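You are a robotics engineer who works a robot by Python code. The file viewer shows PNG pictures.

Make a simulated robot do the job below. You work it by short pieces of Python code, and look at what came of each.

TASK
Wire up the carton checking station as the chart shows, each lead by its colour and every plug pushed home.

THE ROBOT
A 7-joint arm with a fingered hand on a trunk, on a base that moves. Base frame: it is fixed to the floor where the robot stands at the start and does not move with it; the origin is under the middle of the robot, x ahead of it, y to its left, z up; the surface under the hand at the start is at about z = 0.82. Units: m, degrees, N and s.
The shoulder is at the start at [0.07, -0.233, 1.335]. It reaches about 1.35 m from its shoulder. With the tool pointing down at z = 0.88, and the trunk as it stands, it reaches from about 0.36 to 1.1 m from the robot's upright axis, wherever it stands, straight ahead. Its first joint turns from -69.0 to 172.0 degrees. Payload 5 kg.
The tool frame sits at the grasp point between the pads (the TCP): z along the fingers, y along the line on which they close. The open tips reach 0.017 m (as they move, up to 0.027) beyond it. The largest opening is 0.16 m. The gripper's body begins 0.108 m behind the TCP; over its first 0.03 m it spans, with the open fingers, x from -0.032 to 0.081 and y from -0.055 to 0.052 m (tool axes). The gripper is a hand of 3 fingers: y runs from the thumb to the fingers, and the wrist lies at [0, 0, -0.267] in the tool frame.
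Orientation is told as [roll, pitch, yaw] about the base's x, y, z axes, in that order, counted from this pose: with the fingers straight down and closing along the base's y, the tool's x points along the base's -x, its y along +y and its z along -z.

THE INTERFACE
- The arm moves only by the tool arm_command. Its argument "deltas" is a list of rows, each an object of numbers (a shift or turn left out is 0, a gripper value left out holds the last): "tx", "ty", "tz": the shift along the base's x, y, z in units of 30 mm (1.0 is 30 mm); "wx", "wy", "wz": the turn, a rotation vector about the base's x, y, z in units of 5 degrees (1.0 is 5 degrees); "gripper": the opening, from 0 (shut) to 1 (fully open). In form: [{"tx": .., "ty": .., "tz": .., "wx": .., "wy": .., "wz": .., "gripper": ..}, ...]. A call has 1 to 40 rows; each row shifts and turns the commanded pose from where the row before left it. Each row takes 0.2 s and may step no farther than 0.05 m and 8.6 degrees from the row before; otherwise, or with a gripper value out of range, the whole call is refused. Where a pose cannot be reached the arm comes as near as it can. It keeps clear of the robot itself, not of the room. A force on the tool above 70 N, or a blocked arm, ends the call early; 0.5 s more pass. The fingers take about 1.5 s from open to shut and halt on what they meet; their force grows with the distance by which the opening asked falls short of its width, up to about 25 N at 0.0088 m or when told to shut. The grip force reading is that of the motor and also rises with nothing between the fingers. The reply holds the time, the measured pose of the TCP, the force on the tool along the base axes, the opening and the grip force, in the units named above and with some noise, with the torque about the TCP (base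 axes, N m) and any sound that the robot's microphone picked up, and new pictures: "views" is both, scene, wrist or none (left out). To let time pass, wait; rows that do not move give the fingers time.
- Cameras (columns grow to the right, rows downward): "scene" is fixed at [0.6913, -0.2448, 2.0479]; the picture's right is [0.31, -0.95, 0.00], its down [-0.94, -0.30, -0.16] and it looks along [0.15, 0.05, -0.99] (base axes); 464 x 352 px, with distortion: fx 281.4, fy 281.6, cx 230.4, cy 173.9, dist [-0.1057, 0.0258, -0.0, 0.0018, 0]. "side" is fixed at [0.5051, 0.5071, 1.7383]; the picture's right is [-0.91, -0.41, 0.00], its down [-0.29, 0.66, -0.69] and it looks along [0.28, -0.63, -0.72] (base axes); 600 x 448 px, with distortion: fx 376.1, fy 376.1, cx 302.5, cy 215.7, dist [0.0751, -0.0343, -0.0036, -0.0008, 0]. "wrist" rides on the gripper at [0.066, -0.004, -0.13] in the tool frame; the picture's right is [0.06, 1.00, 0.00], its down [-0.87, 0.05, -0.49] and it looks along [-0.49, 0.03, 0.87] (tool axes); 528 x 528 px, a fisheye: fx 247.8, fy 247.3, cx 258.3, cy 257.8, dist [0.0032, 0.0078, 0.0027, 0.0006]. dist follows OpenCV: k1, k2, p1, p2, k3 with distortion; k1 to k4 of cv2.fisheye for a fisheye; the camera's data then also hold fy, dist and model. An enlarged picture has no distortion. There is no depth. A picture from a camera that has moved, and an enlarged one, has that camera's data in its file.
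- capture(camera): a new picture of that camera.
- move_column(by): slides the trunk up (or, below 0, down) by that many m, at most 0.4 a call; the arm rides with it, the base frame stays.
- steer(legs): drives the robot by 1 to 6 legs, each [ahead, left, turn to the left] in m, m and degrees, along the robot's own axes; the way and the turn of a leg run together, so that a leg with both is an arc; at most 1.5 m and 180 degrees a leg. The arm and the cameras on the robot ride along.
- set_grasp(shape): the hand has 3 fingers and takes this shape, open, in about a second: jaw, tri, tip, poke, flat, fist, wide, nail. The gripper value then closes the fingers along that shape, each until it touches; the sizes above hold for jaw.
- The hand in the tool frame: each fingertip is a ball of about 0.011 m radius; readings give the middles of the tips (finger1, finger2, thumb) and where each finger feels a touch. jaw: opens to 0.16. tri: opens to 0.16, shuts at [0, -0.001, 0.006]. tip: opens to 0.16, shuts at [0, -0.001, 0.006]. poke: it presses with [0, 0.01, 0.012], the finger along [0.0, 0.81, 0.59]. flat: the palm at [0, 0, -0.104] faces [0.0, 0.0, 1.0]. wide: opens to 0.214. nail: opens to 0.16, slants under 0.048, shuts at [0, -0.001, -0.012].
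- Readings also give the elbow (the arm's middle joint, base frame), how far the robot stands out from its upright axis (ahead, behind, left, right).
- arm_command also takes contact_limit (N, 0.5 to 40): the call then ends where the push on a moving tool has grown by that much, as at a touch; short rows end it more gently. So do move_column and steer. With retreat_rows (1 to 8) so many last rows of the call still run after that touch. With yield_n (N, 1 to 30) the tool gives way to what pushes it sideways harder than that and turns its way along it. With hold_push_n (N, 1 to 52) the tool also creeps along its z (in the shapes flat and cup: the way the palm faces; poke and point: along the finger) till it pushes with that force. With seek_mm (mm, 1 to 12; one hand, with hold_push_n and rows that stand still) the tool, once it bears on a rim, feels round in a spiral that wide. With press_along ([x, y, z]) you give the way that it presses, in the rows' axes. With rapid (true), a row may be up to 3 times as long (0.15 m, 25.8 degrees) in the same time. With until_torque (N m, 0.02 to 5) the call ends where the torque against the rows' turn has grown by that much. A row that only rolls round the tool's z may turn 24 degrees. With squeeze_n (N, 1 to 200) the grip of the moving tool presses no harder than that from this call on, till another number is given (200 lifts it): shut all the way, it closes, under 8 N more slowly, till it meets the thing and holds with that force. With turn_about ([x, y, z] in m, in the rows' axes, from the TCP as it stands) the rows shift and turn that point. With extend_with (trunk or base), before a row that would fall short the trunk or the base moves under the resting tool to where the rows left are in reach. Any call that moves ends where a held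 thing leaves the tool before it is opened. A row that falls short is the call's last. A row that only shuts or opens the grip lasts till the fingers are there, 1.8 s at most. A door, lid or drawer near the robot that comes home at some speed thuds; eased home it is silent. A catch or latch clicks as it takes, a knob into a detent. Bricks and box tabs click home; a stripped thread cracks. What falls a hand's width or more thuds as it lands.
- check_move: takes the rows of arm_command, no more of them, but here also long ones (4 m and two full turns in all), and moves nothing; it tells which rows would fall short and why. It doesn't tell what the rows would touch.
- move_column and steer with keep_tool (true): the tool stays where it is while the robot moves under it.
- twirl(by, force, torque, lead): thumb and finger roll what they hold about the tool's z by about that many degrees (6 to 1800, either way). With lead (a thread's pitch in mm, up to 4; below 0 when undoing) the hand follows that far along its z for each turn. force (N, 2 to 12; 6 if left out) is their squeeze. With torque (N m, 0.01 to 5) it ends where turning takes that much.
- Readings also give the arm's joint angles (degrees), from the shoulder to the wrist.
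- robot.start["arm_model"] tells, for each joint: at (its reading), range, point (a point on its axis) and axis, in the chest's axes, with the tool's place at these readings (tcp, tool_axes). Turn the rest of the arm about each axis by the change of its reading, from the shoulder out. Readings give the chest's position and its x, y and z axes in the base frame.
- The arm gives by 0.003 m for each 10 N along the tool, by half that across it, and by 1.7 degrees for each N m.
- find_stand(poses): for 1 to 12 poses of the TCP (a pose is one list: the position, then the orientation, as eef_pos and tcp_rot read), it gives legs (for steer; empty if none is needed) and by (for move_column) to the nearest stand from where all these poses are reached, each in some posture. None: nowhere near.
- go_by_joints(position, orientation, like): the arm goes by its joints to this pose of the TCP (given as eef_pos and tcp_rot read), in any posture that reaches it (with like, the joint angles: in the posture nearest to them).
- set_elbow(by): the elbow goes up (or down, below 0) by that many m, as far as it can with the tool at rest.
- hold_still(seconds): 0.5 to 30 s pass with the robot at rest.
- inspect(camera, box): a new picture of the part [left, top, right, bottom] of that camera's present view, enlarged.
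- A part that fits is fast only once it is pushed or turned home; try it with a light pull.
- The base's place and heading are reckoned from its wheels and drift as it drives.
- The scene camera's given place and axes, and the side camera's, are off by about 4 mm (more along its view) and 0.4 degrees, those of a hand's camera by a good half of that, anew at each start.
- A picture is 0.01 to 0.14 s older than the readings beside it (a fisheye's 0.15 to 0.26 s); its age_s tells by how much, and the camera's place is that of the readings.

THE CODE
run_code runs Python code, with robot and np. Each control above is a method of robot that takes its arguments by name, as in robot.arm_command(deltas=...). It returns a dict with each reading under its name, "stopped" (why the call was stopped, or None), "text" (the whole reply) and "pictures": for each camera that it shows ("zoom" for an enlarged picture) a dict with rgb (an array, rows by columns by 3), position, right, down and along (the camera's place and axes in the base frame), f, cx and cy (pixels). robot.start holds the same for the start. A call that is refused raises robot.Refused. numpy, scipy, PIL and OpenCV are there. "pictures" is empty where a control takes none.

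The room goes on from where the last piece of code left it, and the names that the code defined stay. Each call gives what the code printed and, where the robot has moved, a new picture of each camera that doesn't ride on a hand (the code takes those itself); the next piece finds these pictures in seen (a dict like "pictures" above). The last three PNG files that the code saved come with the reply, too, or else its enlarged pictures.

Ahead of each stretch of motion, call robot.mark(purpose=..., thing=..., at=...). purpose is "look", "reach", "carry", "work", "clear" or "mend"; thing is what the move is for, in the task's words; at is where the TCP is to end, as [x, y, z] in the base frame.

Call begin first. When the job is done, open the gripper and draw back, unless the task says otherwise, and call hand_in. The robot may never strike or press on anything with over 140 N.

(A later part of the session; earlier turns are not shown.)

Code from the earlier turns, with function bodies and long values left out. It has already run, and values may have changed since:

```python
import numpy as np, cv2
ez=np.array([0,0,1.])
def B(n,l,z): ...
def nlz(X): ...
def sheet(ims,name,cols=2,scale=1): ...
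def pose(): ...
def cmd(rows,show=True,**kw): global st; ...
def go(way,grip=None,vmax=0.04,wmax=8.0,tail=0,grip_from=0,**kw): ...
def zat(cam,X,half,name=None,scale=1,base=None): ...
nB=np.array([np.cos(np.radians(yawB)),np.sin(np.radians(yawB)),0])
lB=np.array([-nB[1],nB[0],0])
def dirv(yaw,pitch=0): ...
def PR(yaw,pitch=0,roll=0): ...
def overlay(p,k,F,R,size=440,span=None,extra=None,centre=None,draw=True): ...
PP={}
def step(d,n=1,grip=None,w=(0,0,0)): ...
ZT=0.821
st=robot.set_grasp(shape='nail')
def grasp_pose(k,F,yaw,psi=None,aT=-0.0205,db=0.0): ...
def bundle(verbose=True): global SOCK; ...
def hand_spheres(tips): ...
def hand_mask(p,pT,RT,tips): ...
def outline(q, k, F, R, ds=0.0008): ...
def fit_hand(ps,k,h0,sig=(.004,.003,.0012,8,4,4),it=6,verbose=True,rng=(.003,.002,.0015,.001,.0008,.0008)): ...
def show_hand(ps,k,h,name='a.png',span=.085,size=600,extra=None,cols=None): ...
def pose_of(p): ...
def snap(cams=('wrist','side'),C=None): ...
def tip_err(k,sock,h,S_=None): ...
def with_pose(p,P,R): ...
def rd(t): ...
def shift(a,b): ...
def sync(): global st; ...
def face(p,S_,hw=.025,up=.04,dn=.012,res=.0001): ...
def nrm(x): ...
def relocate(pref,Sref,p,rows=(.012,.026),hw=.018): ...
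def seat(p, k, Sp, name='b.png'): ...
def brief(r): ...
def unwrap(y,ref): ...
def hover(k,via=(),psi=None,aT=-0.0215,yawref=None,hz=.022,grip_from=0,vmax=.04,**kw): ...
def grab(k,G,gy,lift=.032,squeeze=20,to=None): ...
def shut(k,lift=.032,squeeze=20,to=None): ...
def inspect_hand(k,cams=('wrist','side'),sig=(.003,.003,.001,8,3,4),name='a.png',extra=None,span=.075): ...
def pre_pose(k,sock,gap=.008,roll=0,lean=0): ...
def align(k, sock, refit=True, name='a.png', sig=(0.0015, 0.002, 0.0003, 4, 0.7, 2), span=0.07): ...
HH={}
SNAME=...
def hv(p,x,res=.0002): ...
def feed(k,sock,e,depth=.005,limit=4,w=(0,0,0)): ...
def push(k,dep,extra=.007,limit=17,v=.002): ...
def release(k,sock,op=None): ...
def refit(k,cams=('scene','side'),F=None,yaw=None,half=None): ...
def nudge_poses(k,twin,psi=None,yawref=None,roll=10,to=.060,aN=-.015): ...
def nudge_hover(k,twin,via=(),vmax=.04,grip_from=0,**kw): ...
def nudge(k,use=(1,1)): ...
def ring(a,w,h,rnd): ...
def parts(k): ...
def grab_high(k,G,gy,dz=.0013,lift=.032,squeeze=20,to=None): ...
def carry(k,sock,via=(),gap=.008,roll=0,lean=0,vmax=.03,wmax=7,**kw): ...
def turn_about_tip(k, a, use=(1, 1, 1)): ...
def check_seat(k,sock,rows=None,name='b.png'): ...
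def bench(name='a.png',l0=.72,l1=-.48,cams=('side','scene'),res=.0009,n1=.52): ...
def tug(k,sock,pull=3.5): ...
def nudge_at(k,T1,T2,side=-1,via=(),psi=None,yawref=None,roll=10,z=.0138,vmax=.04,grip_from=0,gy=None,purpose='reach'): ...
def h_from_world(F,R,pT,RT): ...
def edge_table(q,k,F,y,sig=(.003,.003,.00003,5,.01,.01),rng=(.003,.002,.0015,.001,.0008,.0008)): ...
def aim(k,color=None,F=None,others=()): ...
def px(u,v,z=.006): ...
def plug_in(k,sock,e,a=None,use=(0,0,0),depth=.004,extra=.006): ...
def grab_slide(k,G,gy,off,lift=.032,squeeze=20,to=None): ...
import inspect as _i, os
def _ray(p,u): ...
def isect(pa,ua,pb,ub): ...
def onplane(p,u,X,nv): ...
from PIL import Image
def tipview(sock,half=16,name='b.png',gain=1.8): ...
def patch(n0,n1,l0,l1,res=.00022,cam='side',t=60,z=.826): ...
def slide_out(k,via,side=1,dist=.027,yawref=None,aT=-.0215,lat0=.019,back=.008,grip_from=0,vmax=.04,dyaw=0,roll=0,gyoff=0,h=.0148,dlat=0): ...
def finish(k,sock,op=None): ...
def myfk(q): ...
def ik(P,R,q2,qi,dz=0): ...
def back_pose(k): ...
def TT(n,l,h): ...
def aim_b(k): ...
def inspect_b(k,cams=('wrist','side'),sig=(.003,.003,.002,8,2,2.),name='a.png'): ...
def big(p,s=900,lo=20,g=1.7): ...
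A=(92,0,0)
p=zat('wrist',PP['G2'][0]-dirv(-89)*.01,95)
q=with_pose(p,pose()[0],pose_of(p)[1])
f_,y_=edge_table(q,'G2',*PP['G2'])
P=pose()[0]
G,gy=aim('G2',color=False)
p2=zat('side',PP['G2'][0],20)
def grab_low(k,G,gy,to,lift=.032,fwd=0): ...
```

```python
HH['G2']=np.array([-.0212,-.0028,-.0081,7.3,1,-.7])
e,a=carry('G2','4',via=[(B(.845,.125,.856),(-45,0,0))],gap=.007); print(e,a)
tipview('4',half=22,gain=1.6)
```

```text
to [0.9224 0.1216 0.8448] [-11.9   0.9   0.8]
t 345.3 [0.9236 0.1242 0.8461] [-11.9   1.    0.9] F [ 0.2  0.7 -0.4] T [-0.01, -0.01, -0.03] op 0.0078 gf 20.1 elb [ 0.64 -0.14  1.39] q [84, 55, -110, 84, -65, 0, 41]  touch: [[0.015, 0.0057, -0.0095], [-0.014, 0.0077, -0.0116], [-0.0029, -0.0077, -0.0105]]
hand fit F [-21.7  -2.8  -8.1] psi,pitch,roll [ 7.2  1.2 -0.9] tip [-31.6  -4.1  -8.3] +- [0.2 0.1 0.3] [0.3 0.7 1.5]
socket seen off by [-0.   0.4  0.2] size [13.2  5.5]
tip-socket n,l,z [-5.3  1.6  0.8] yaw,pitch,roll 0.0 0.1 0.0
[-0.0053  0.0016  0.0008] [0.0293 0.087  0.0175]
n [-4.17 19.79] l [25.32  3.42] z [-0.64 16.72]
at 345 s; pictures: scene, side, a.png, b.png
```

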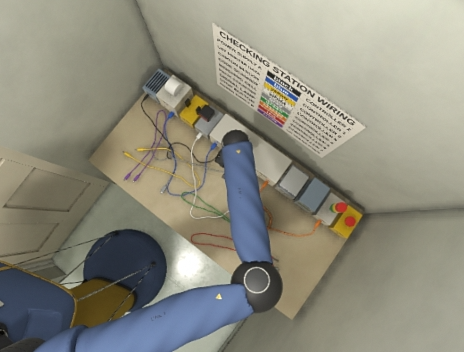

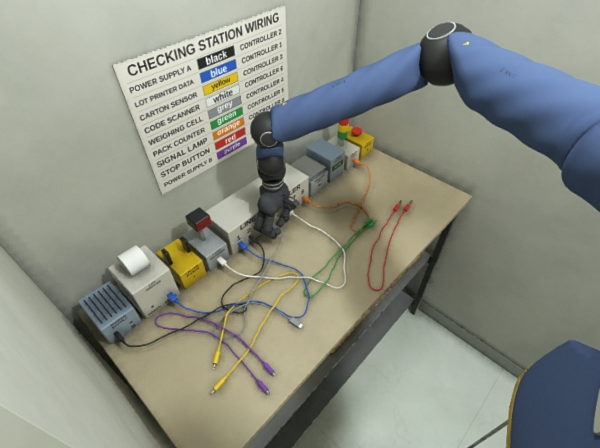

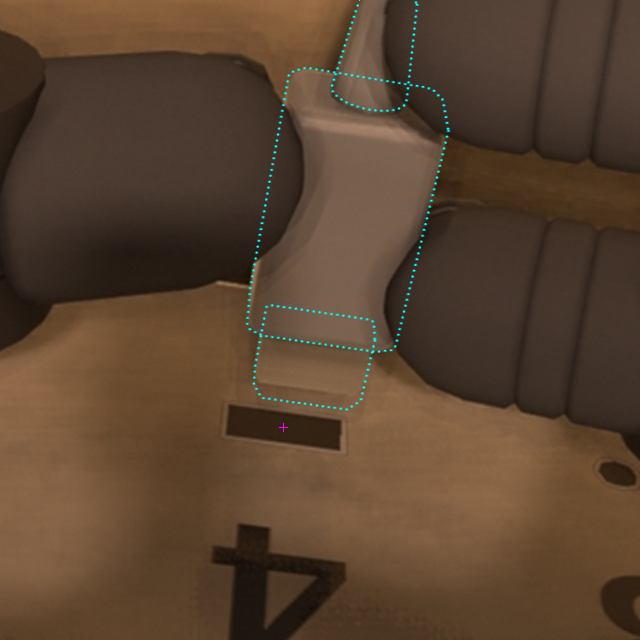

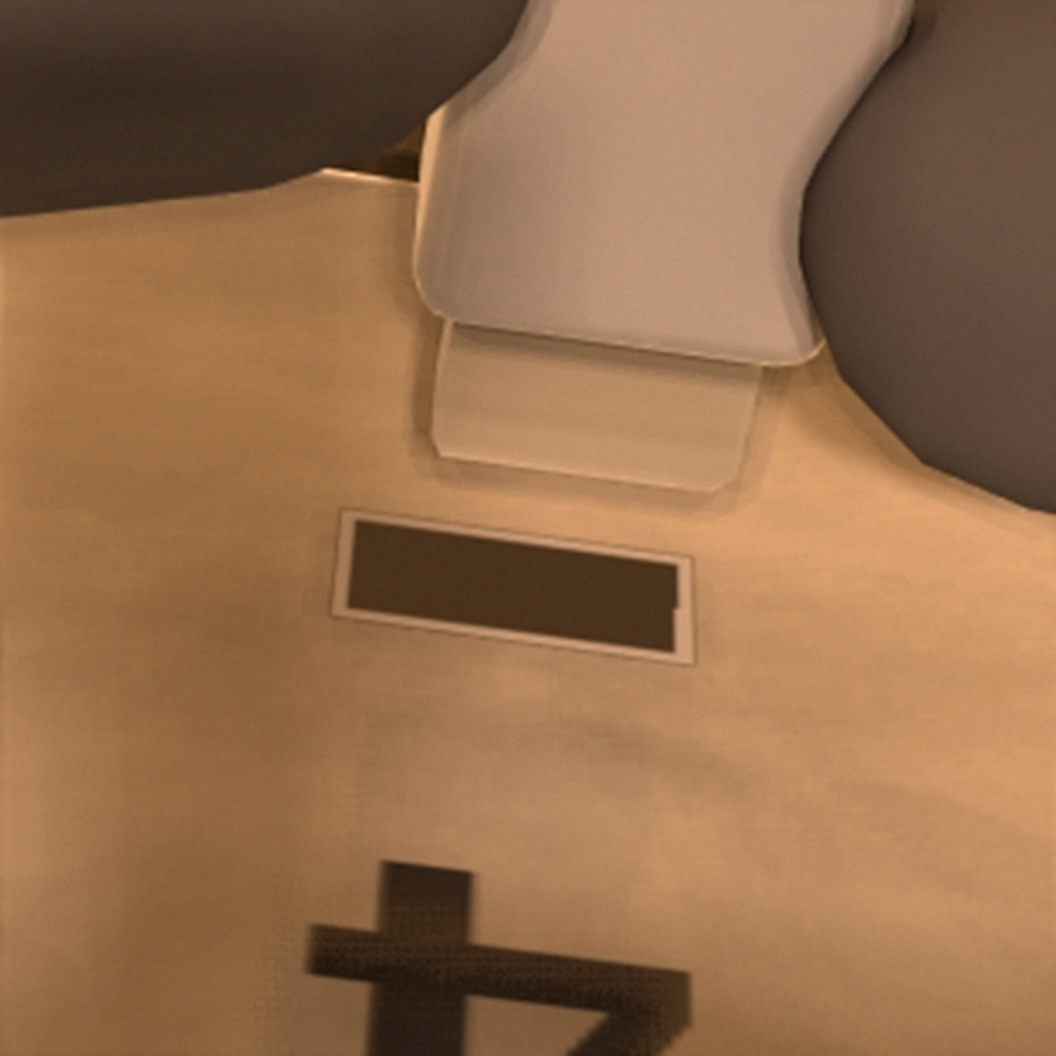

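```python
for i in range(4):
    r=robot.hold_still(seconds=.5); print(r['t'],nlz(np.array(r['eef_pos'])).round(4),r.get('chest position'))
e,a=align('G2','4'); os.remove('b.png')
```

```text
345.8 [0.9238 0.1242 0.8459] [0.1486, 0.3244, 1.4387]
346.5 [0.9238 0.1241 0.846 ] [0.1486, 0.3244, 1.4387]
347.1 [0.9238 0.1241 0.846 ] [0.1486, 0.3244, 1.4387]
347.7 [0.9238 0.1241 0.846 ] [0.1486, 0.3244, 1.4387]
hand fit F [-21.7  -2.8  -8. ] psi,pitch,roll [ 7.2  1.4 -1.1] tip [-31.6  -4.1  -8.2] +- [0.2 0.1 0.3] [0.3 0.7 1.5]
socket seen off by [0.  0.5 0.4] size [12.9  5.4]
tip-socket n,l,z [-5.3  1.4  0.7] yaw,pitch,roll -0.1 0.3 -0.2
at 348 s; pictures: scene, side, a.png
```

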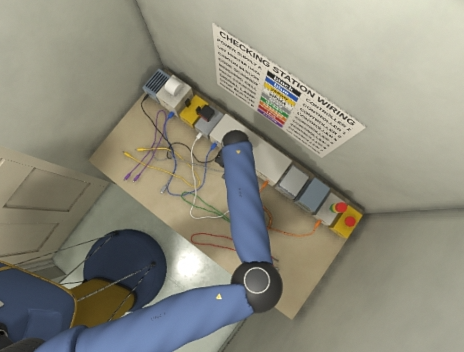

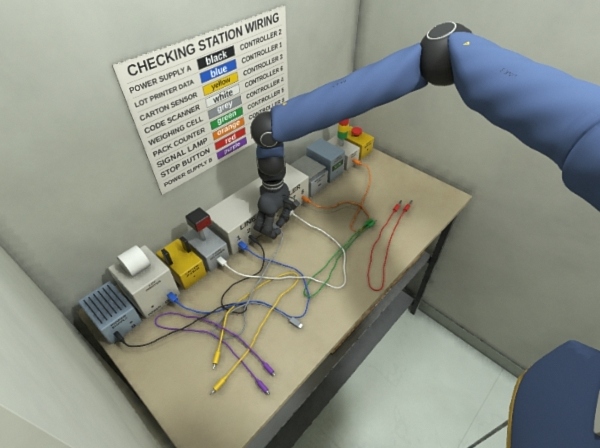

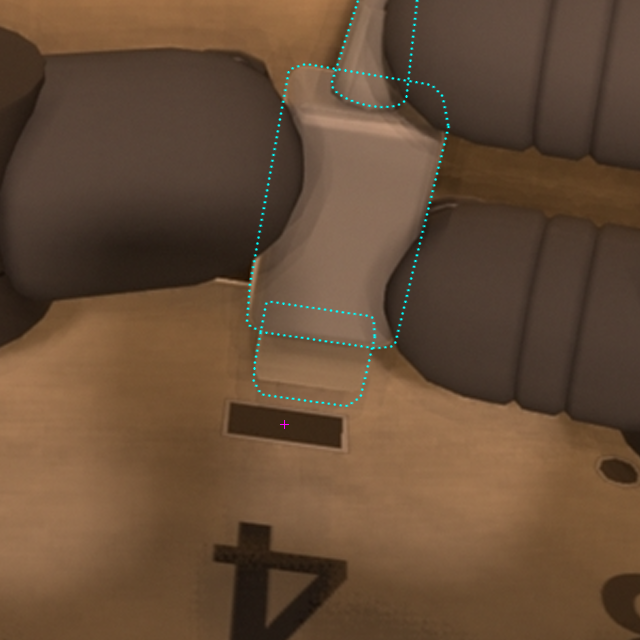

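```python
os.remove('a.png')
e2=np.array([e[0],.0006,.0004]); dep=feed('G2','4',e2,depth=.004,limit=5); tipview('4',half=16,gain=1.6)
```

```text
t 349.4 [0.9312 0.121  0.8448] [-11.9   1.    0.9] F [-4.6  2.4 -0.4] T [-0.04, 0.0, 0.0] op 0.0074 gf 20.1 elb [ 0.64 -0.14  1.39] q [84, 55, -110, 82, -65, 1, 40]  touch: [[0.0149, 0.0052, -0.0087], [-0.0148, 0.0067, -0.0127], [-0.0017, -0.0071, -0.0118]]
depth mm 2.0
n [-4.49 20.74] l [25.99  3.61] z [-0.28 16.47]
at 349 s; pictures: scene, side, b.png
```

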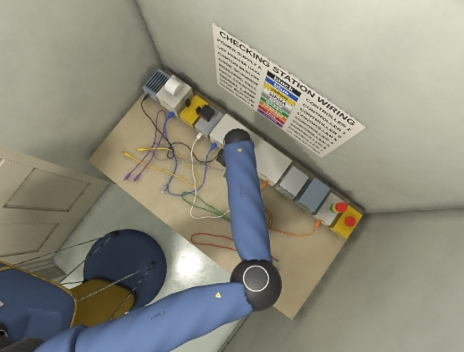

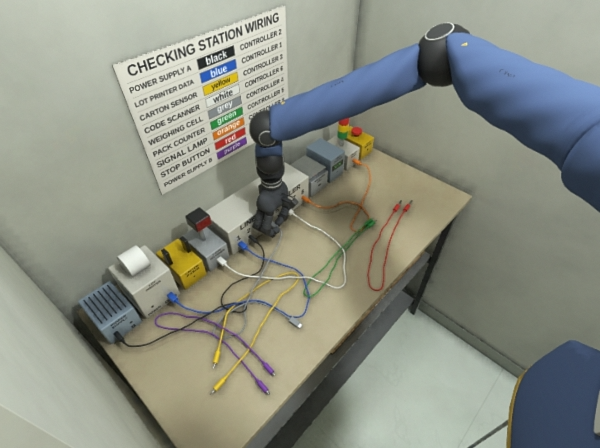

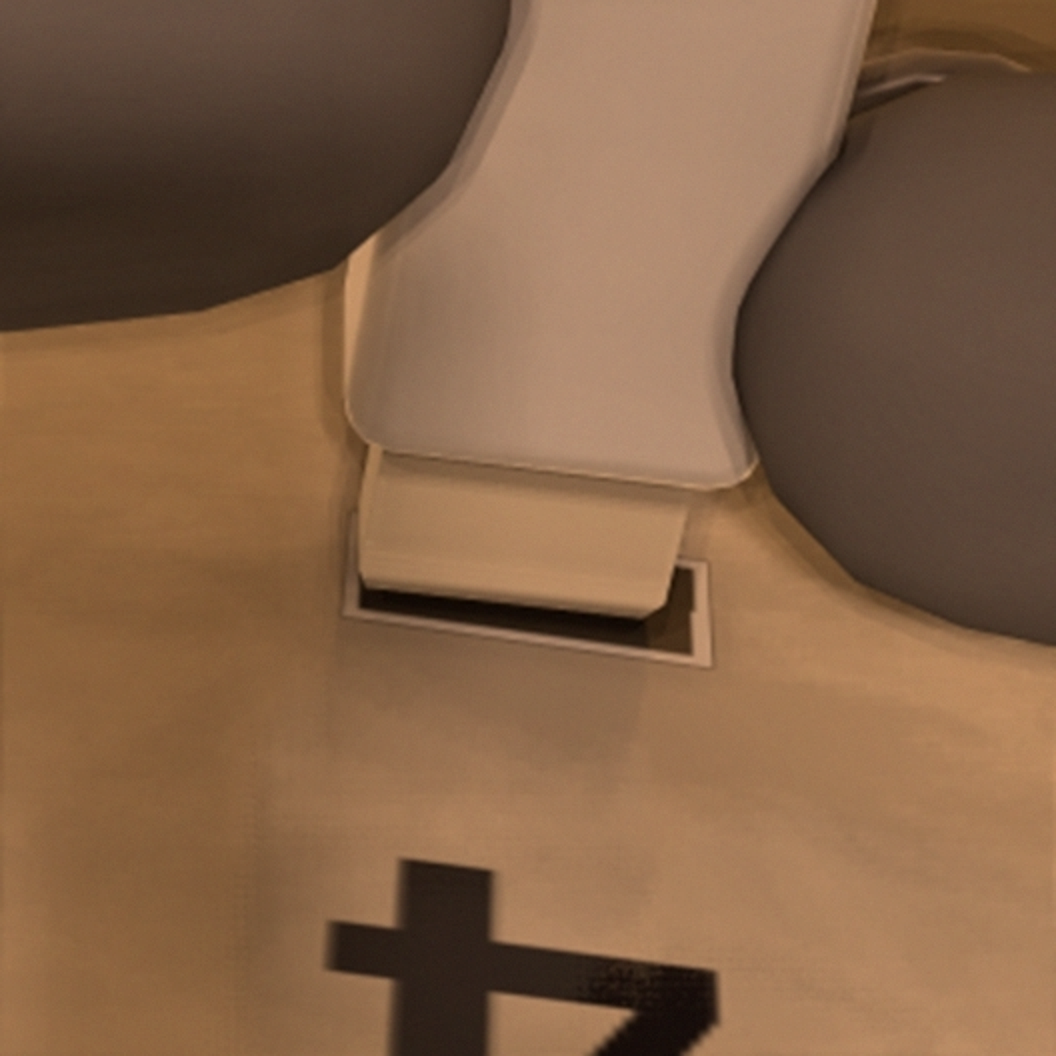

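```python
P0=pose()[0]
cmd(step(-nB*.0008+lB*.0011+ez*.0008,1)+[{}]+step(nB*.0045,3),contact_limit=5); sync(); print((nlz(pose()[0])-nlz(P0))*1000); tipview('4',half=16,gain=1.6)
```

```text
t 351.0 [0.9316 0.1221 0.8446] [-11.9   1.    0.9] F [-3.5  0.5 -0.3] T [0.02, -0.04, -0.04] op 0.0072 gf 19.5 elb [ 0.64 -0.14  1.39] q [84, 54, -110, 82, -65, 1, 40] stopped in row 5: the force on the tool changed by as much a touch: [[0.015, 0.0045, -0.0082], [-0.0146, 0.007, -0.0123], [-0.0013, -0.007, -0.0124]]
[0.8983 0.6177 0.9473]
n [-4.45 20.73] l [25.74  3.63] z [-0.27 15.95]
at 351 s; pictures: scene, side, b.png
```

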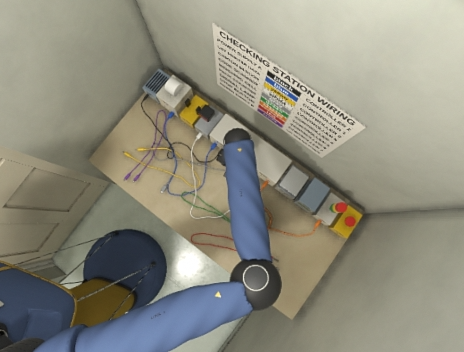

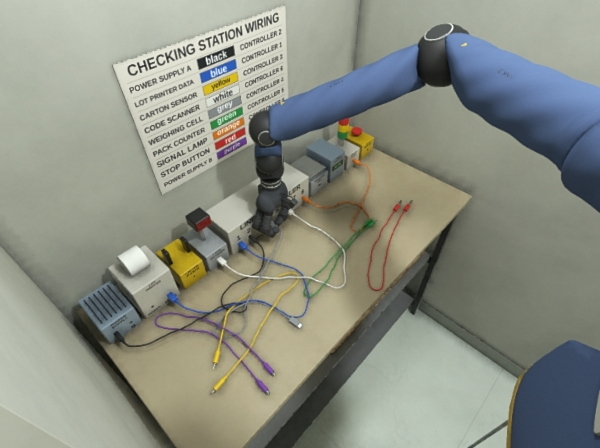

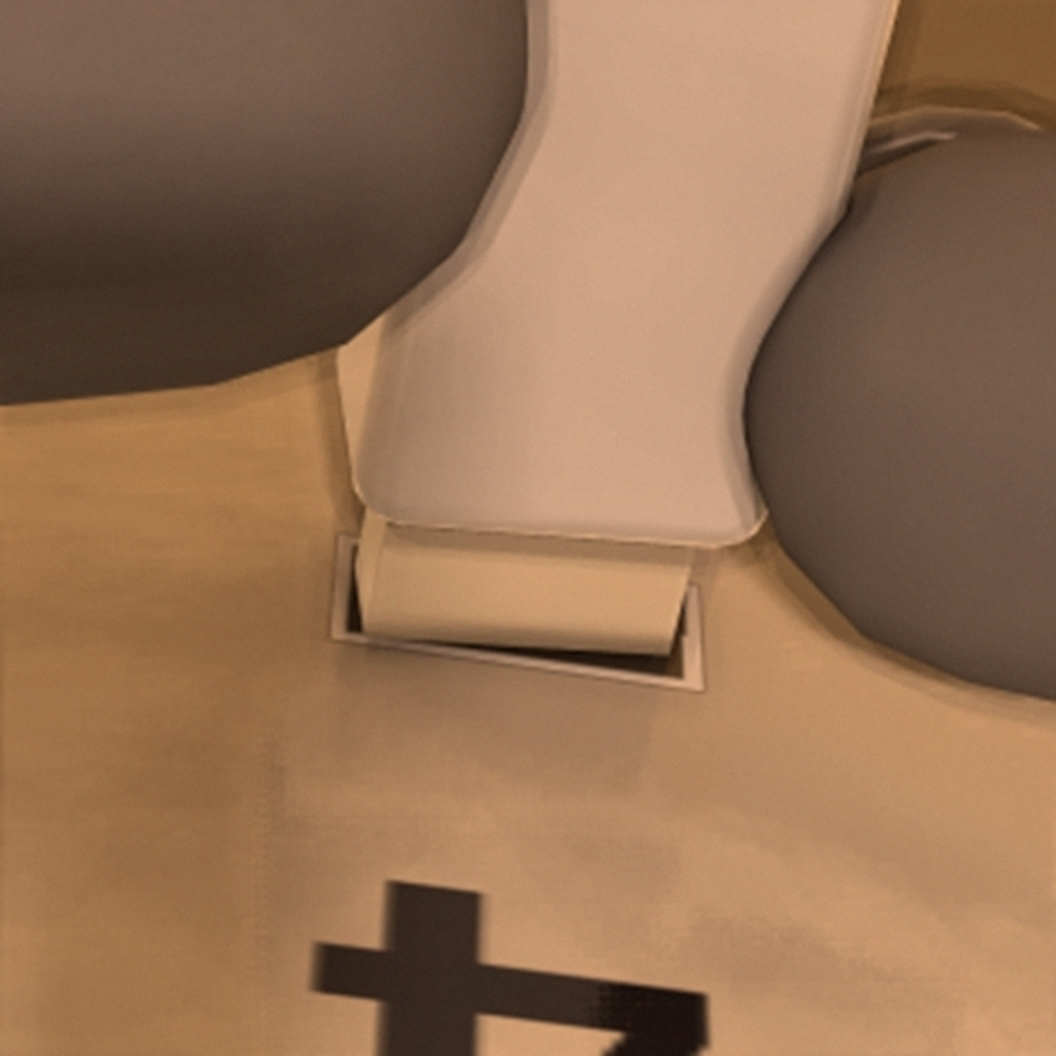

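```python
P0=pose()[0]
cmd(step(lB*.0004,2,w=nB*3.5)+step(nB*.004,3)+[{}],contact_limit=8); sync(); print((nlz(pose()[0])-nlz(P0))*1000); tipview('4',half=16,gain=1.6)
```

```text
t 352.9 [0.9327 0.1218 0.8439] [-12.    0.5   4.5] F [-4.5  0.5  0.4] T [0.0, -0.04, -0.01] op 0.0068 gf 20.1 elb [ 0.63 -0.15  1.39] q [83, 56, -108, 82, -63, 3, 38] stopped in row 6: the force on the tool changed by as much a touch: [[0.0153, 0.0049, -0.0083], [-0.0141, 0.0075, -0.0108], [-0.0012, -0.0063, -0.0109]]
[ 0.5486 -0.1647 -1.4343]
n [-4.5  20.81] l [26.    2.56] z [ 1.47 16.64]
at 353 s; pictures: scene, side, b.png
```

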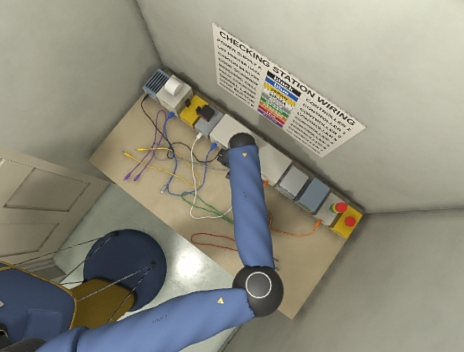

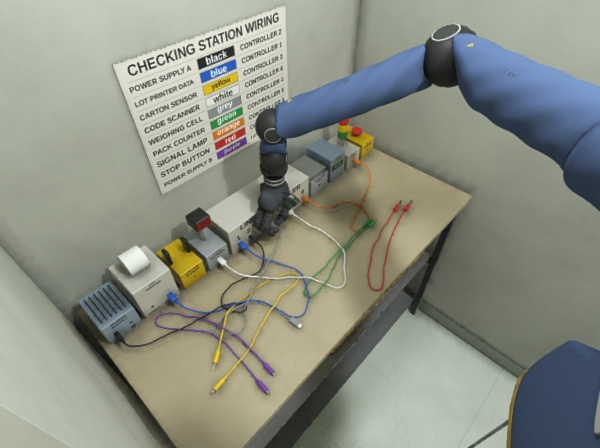

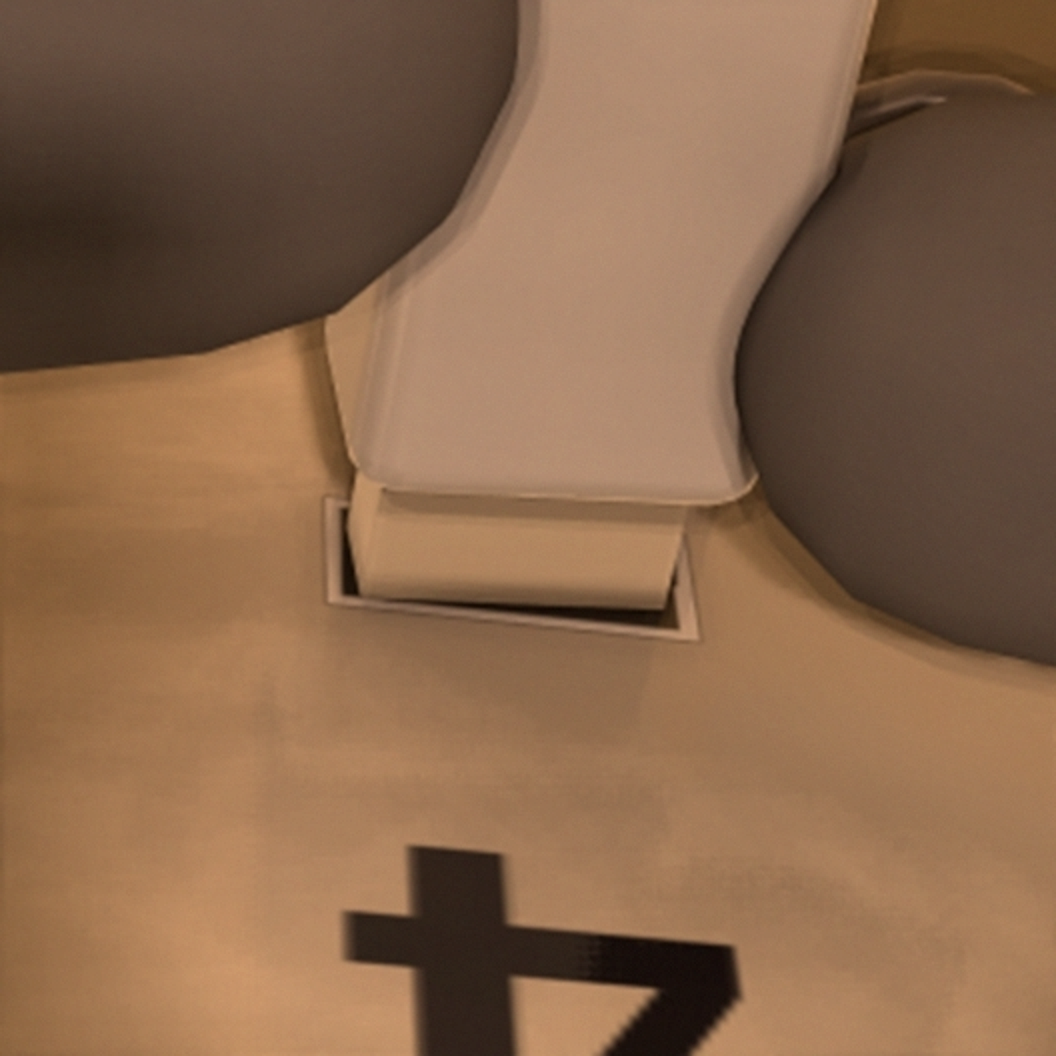

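```python
P0=pose()[0]
cmd(step(ez*.0018-nB*.0006,2)+[{},{}]); sync(); print((nlz(pose()[0])-nlz(P0))*1000); tipview('4',half=16,gain=1.6)
```

```text
t 353.7 [0.9327 0.1219 0.8443] [-12.    0.6   4.5] F [-3.6  0.5 -2.2] T [0.02, 0.05, 0.02] op 0.0069 gf 20.1 elb [ 0.64 -0.15  1.39] q [83, 56, -108, 82, -63, 3, 38]  touch: [[0.0147, 0.0054, -0.0078], [-0.0143, 0.0068, -0.0108], [-0.0024, -0.0065, -0.0101]]
[0.4595 0.6956 0.7096]
n [-4.42 20.94] l [25.99  2.6 ] z [ 1.33 16.35]
at 354 s; pictures: scene, side, b.png
```

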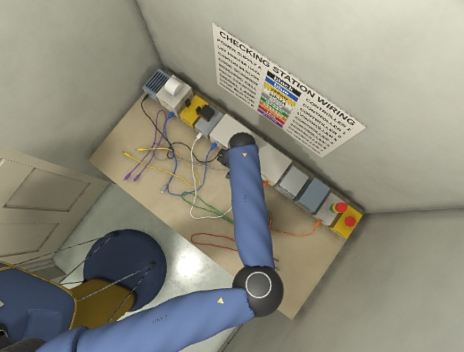

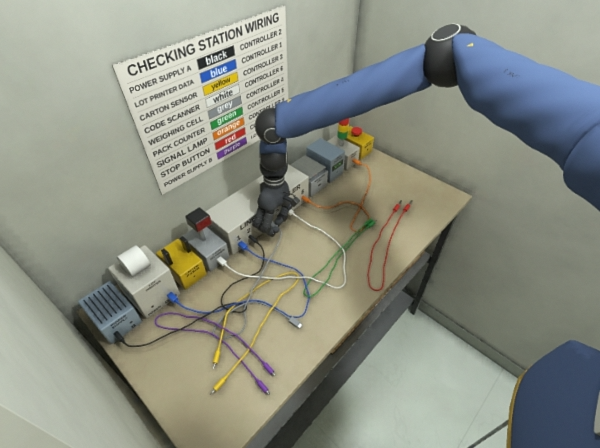

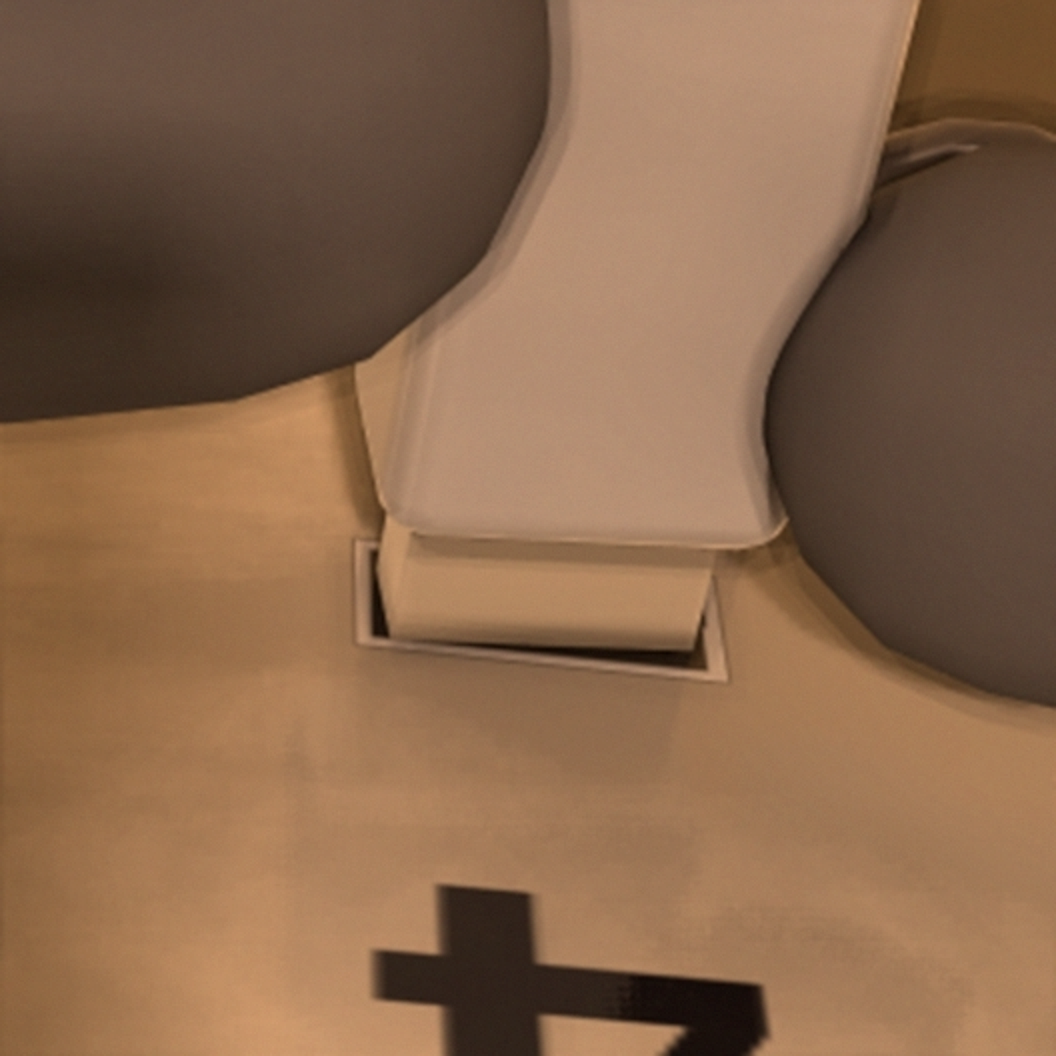

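```python
robot.mark(purpose='mend',thing='grey plug into '+SNAME['4'],at=(pose()[0]-nB*.005).tolist())
P0=pose()[0]
cmd(step(-nB*.0065-ez*.0005,3)+[{},{}]); sync(); print((nlz(pose()[0])-nlz(P0))*1000); tipview('4',half=16,gain=1.6)
```

```text
t 354.8 [0.9269 0.124  0.8452] [-12.    0.6   4.6] F [-0.4 -0.  -0.3] T [0.01, -0.01, -0.01] op 0.0068 gf 19.4 elb [ 0.63 -0.15  1.39] q [83, 56, -108, 83, -63, 2, 39]  touch: [[0.0158, 0.0046, -0.0072], [-0.0144, 0.007, -0.0112], [-0.0004, -0.0066, -0.0104]]
[-5.7875  1.7596  0.63  ]
n [-4.13 20.24] l [25.6   2.44] z [ 0.93 16.67]
at 355 s; pictures: scene, side, b.png
```

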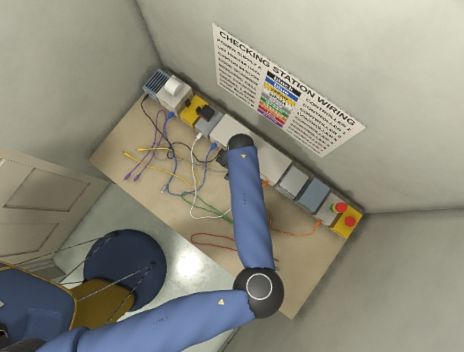

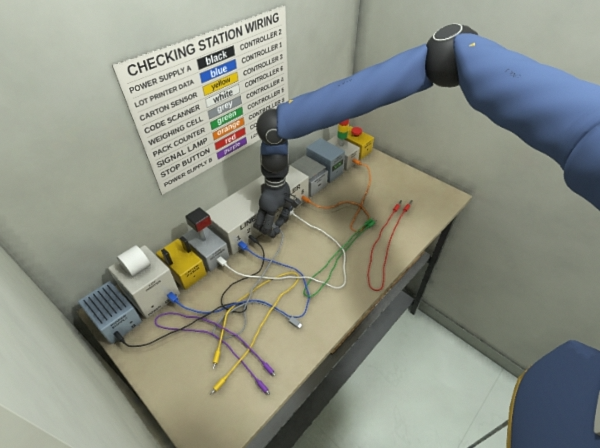

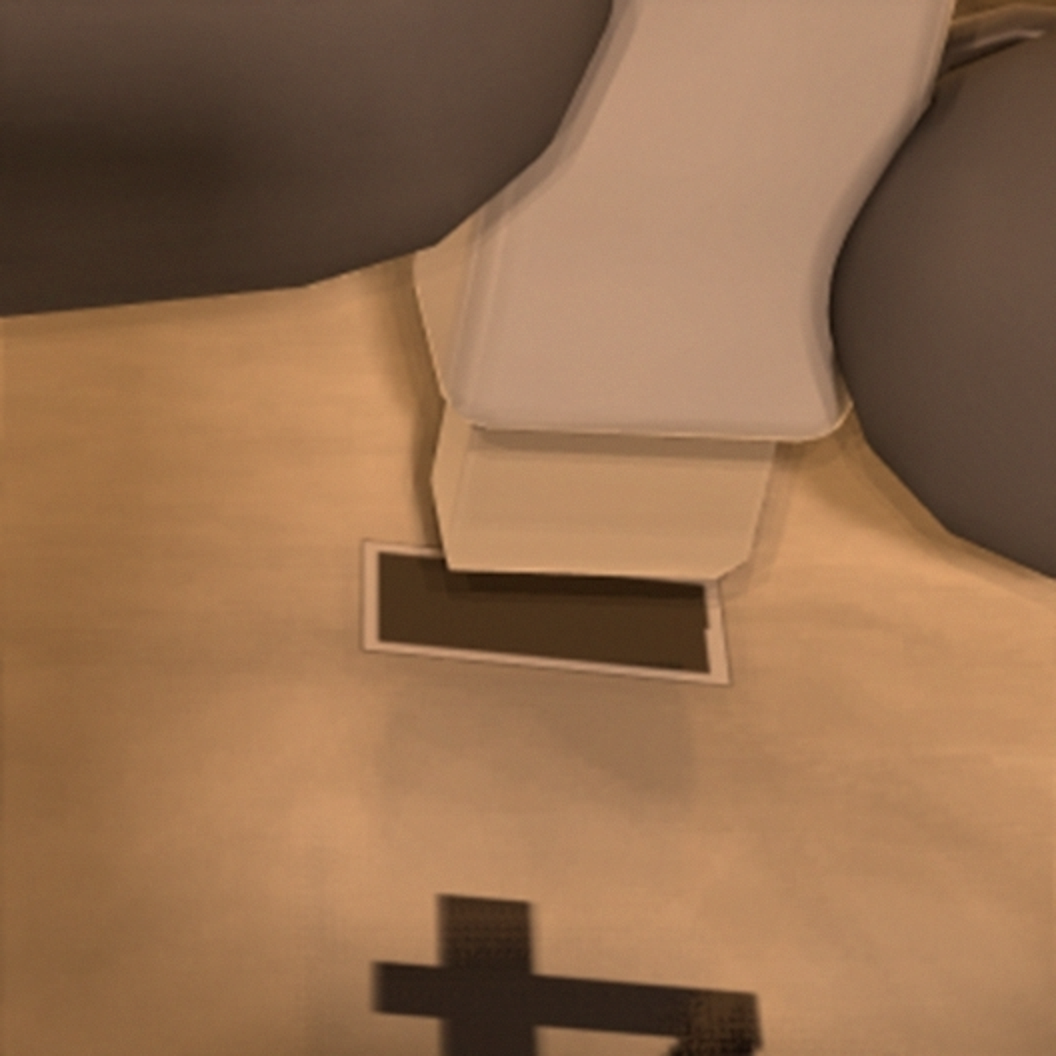

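```python
HH['G2'][5]=-11; HH['G2'][4]=2.5
w,de=turn_about_tip('G2',np.array([0,0,-6.3]),(0,0,1)); print(w,de)
robot.mark(purpose='work',thing='grey plug into '+SNAME['4'],at=(pose()[0]+nB*.012).tolist())
P0=pose()[0]
cmd(step(nB*(.0026-de[0])+lB*(-.0012-de[1])+ez*(-.0005-de[2]),3,w=w)+[{},{}]); sync(); print((nlz(pose()[0])-nlz(P0))*1000); tipview('4',half=16,gain=1.6)
```

```text
[ 5.9496 -2.0719  0.    ] [ 0.     -0.0009 -0.0001]
t 356.1 [0.9289 0.1226 0.8458] [-12.1  -0.3  10.7] F [-0.3  1.2 -0.3] T [-0.01, 0.02, -0.06] op 0.0068 gf 19.6 elb [ 0.62 -0.17  1.38] q [82, 59, -106, 83, -59, 7, 36]  touch: [[0.0149, 0.0046, -0.0082], [-0.0136, 0.0069, -0.0113], [-0.0009, -0.0072, -0.0103]]
[ 2.0298 -1.2912  0.3243]
n [-4.31 20.41] l [25.34  0.64] z [ 4.12 16.74]
at 356 s; pictures: scene, side, b.png
```

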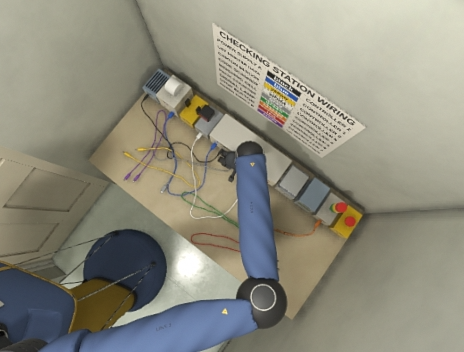

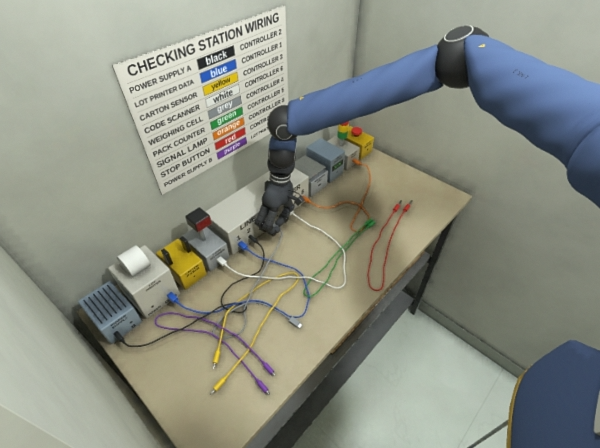

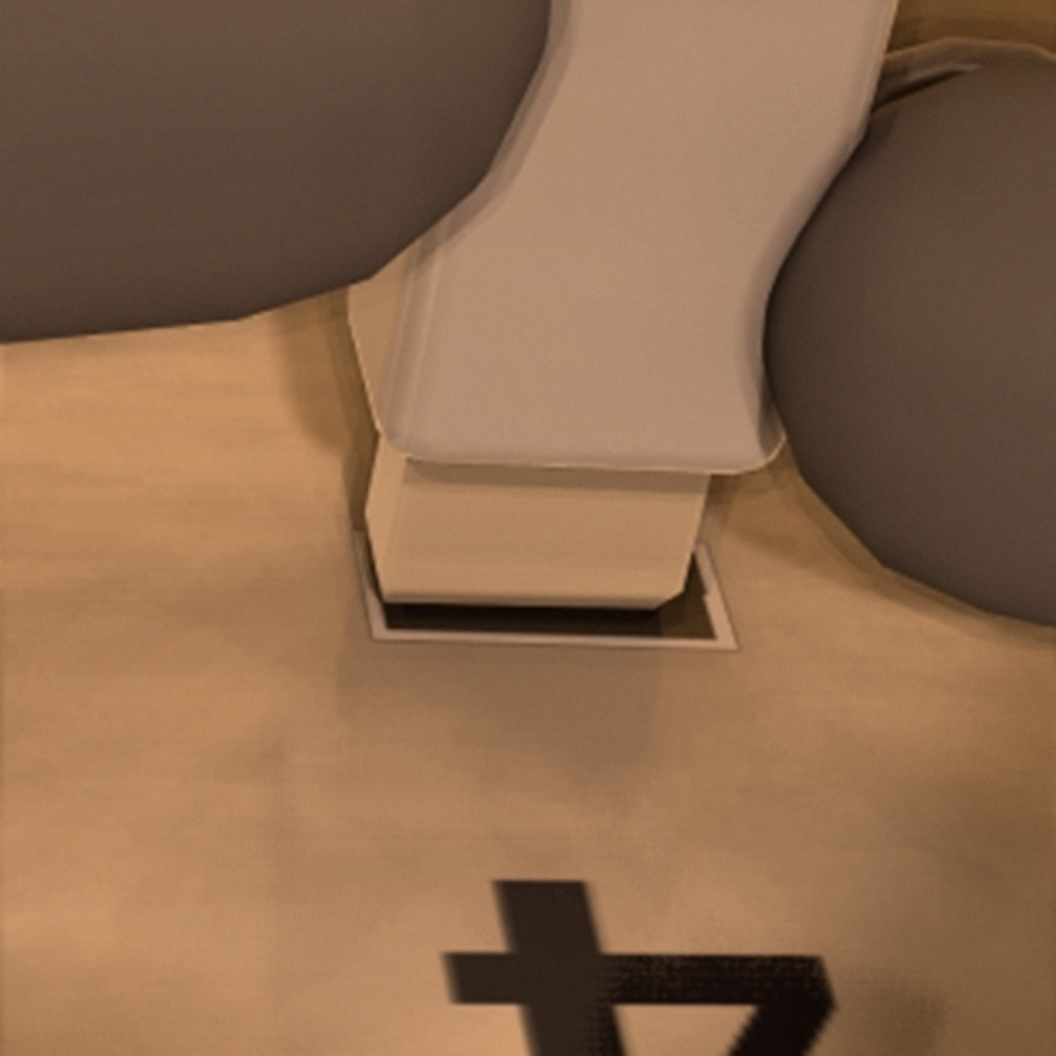

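```python
P0=pose()[0]
cmd(step(lB*.0007+ez*.0003,1)+step(nB*.0055,4),contact_limit=6); sync(); print((nlz(pose()[0])-nlz(P0))*1000); tipview('4',half=16,gain=1.6)
```

```text
t 357.9 [0.9328 0.123  0.8443] [-12.1  -0.4  10.8] F [-2.4  0.9 -0.5] T [-0.01, 0.0, 0.0] op 0.0067 gf 20.0 elb [ 0.62 -0.17  1.38] q [82, 59, -106, 82, -59, 7, 36] stopped in row 5: the force on the tool changed by as much a touch: [[0.0154, 0.005, -0.0079], [-0.0138, 0.0073, -0.0105], [-0.0013, -0.0075, -0.0102]]
[ 3.3662  0.6214 -1.2247]
n [-4.37 20.82] l [25.71  0.7 ] z [ 4.18 16.77]
at 358 s; pictures: scene, side, b.png
```

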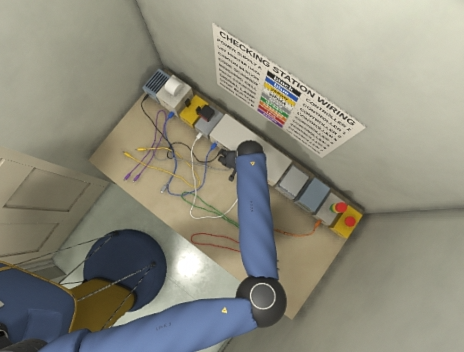

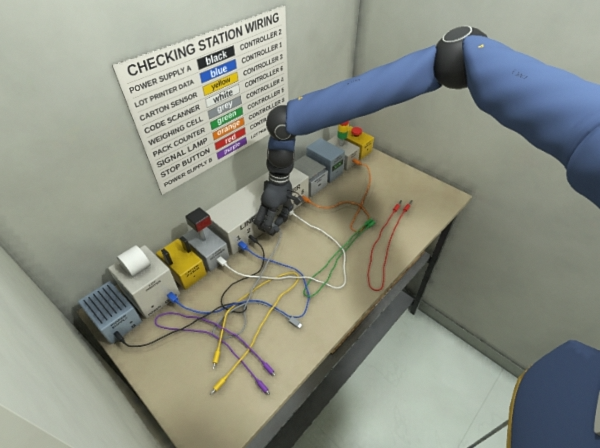

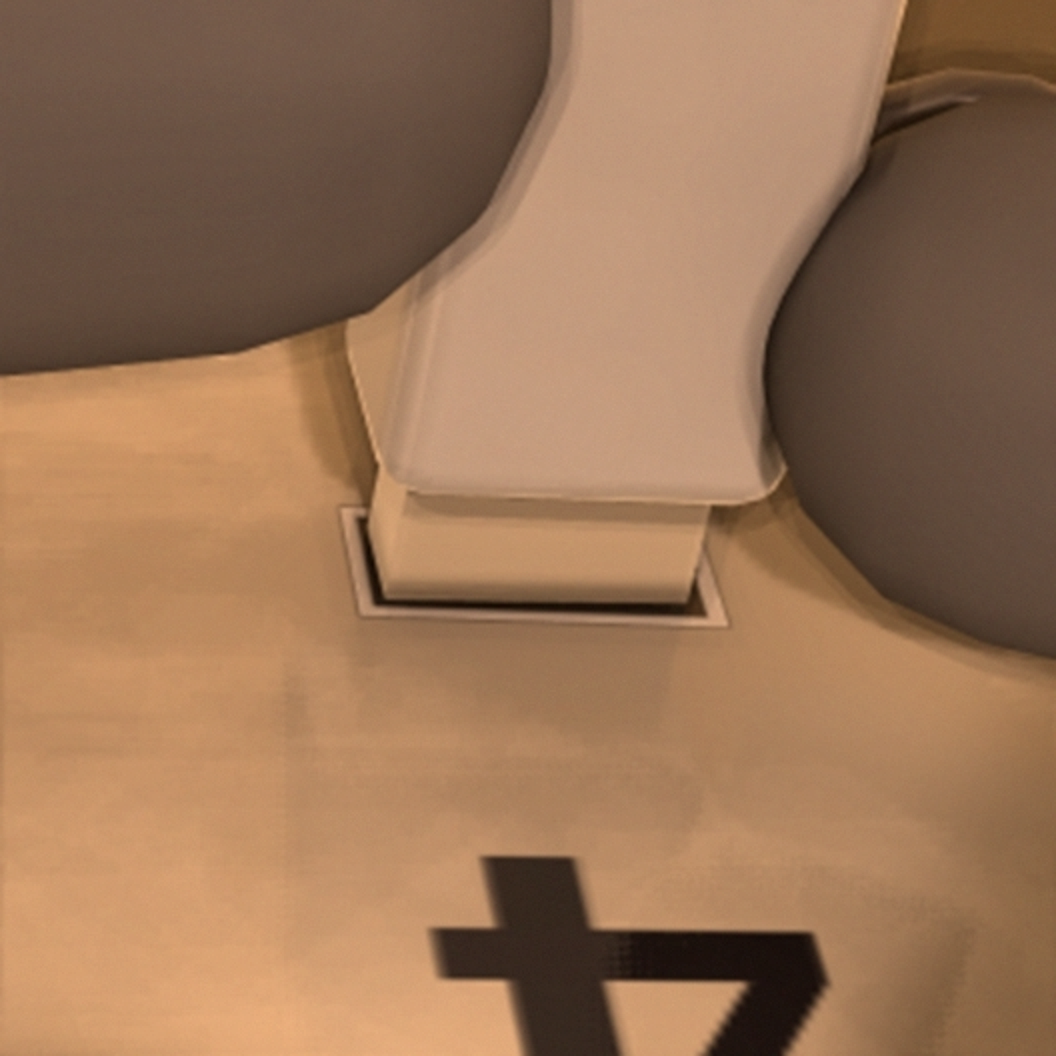

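```python
cmd([dict(gripper=0.0)],squeeze_n=25,show=False); push('G2',.002,extra=.005,v=.0015,limit=15); r='snap' in st['text']; print(r); tipview('4',half=22,gain=1.6,name='a.png'); check_seat('G2','4')
```

```text
t 360.9 [0.9404 0.1225 0.8451] [-11.9  -0.6  10.7] F [-3.2  3.   0.8] T [-0.02, -0.11, 0.03] op 0.0058 gf 25.0 elb [ 0.62 -0.17  1.38] q [81, 58, -106, 81, -59, 7, 36] stopped in row 10: the force on the tool changed by as much  touch: [[0.0149, 0.0037, -0.0077], [-0.0173, 0.0092, -0.0117], [-0.0009, -0.0065, -0.0108]] heard: snap
hand depth mm 9.5
True
n [-4.63 21.8 ] l [26.24  1.04] z [ 4.47 16.25] match 0.95 gap mm 0.0
at 361 s; pictures: scene, side, a.png, b.png
```

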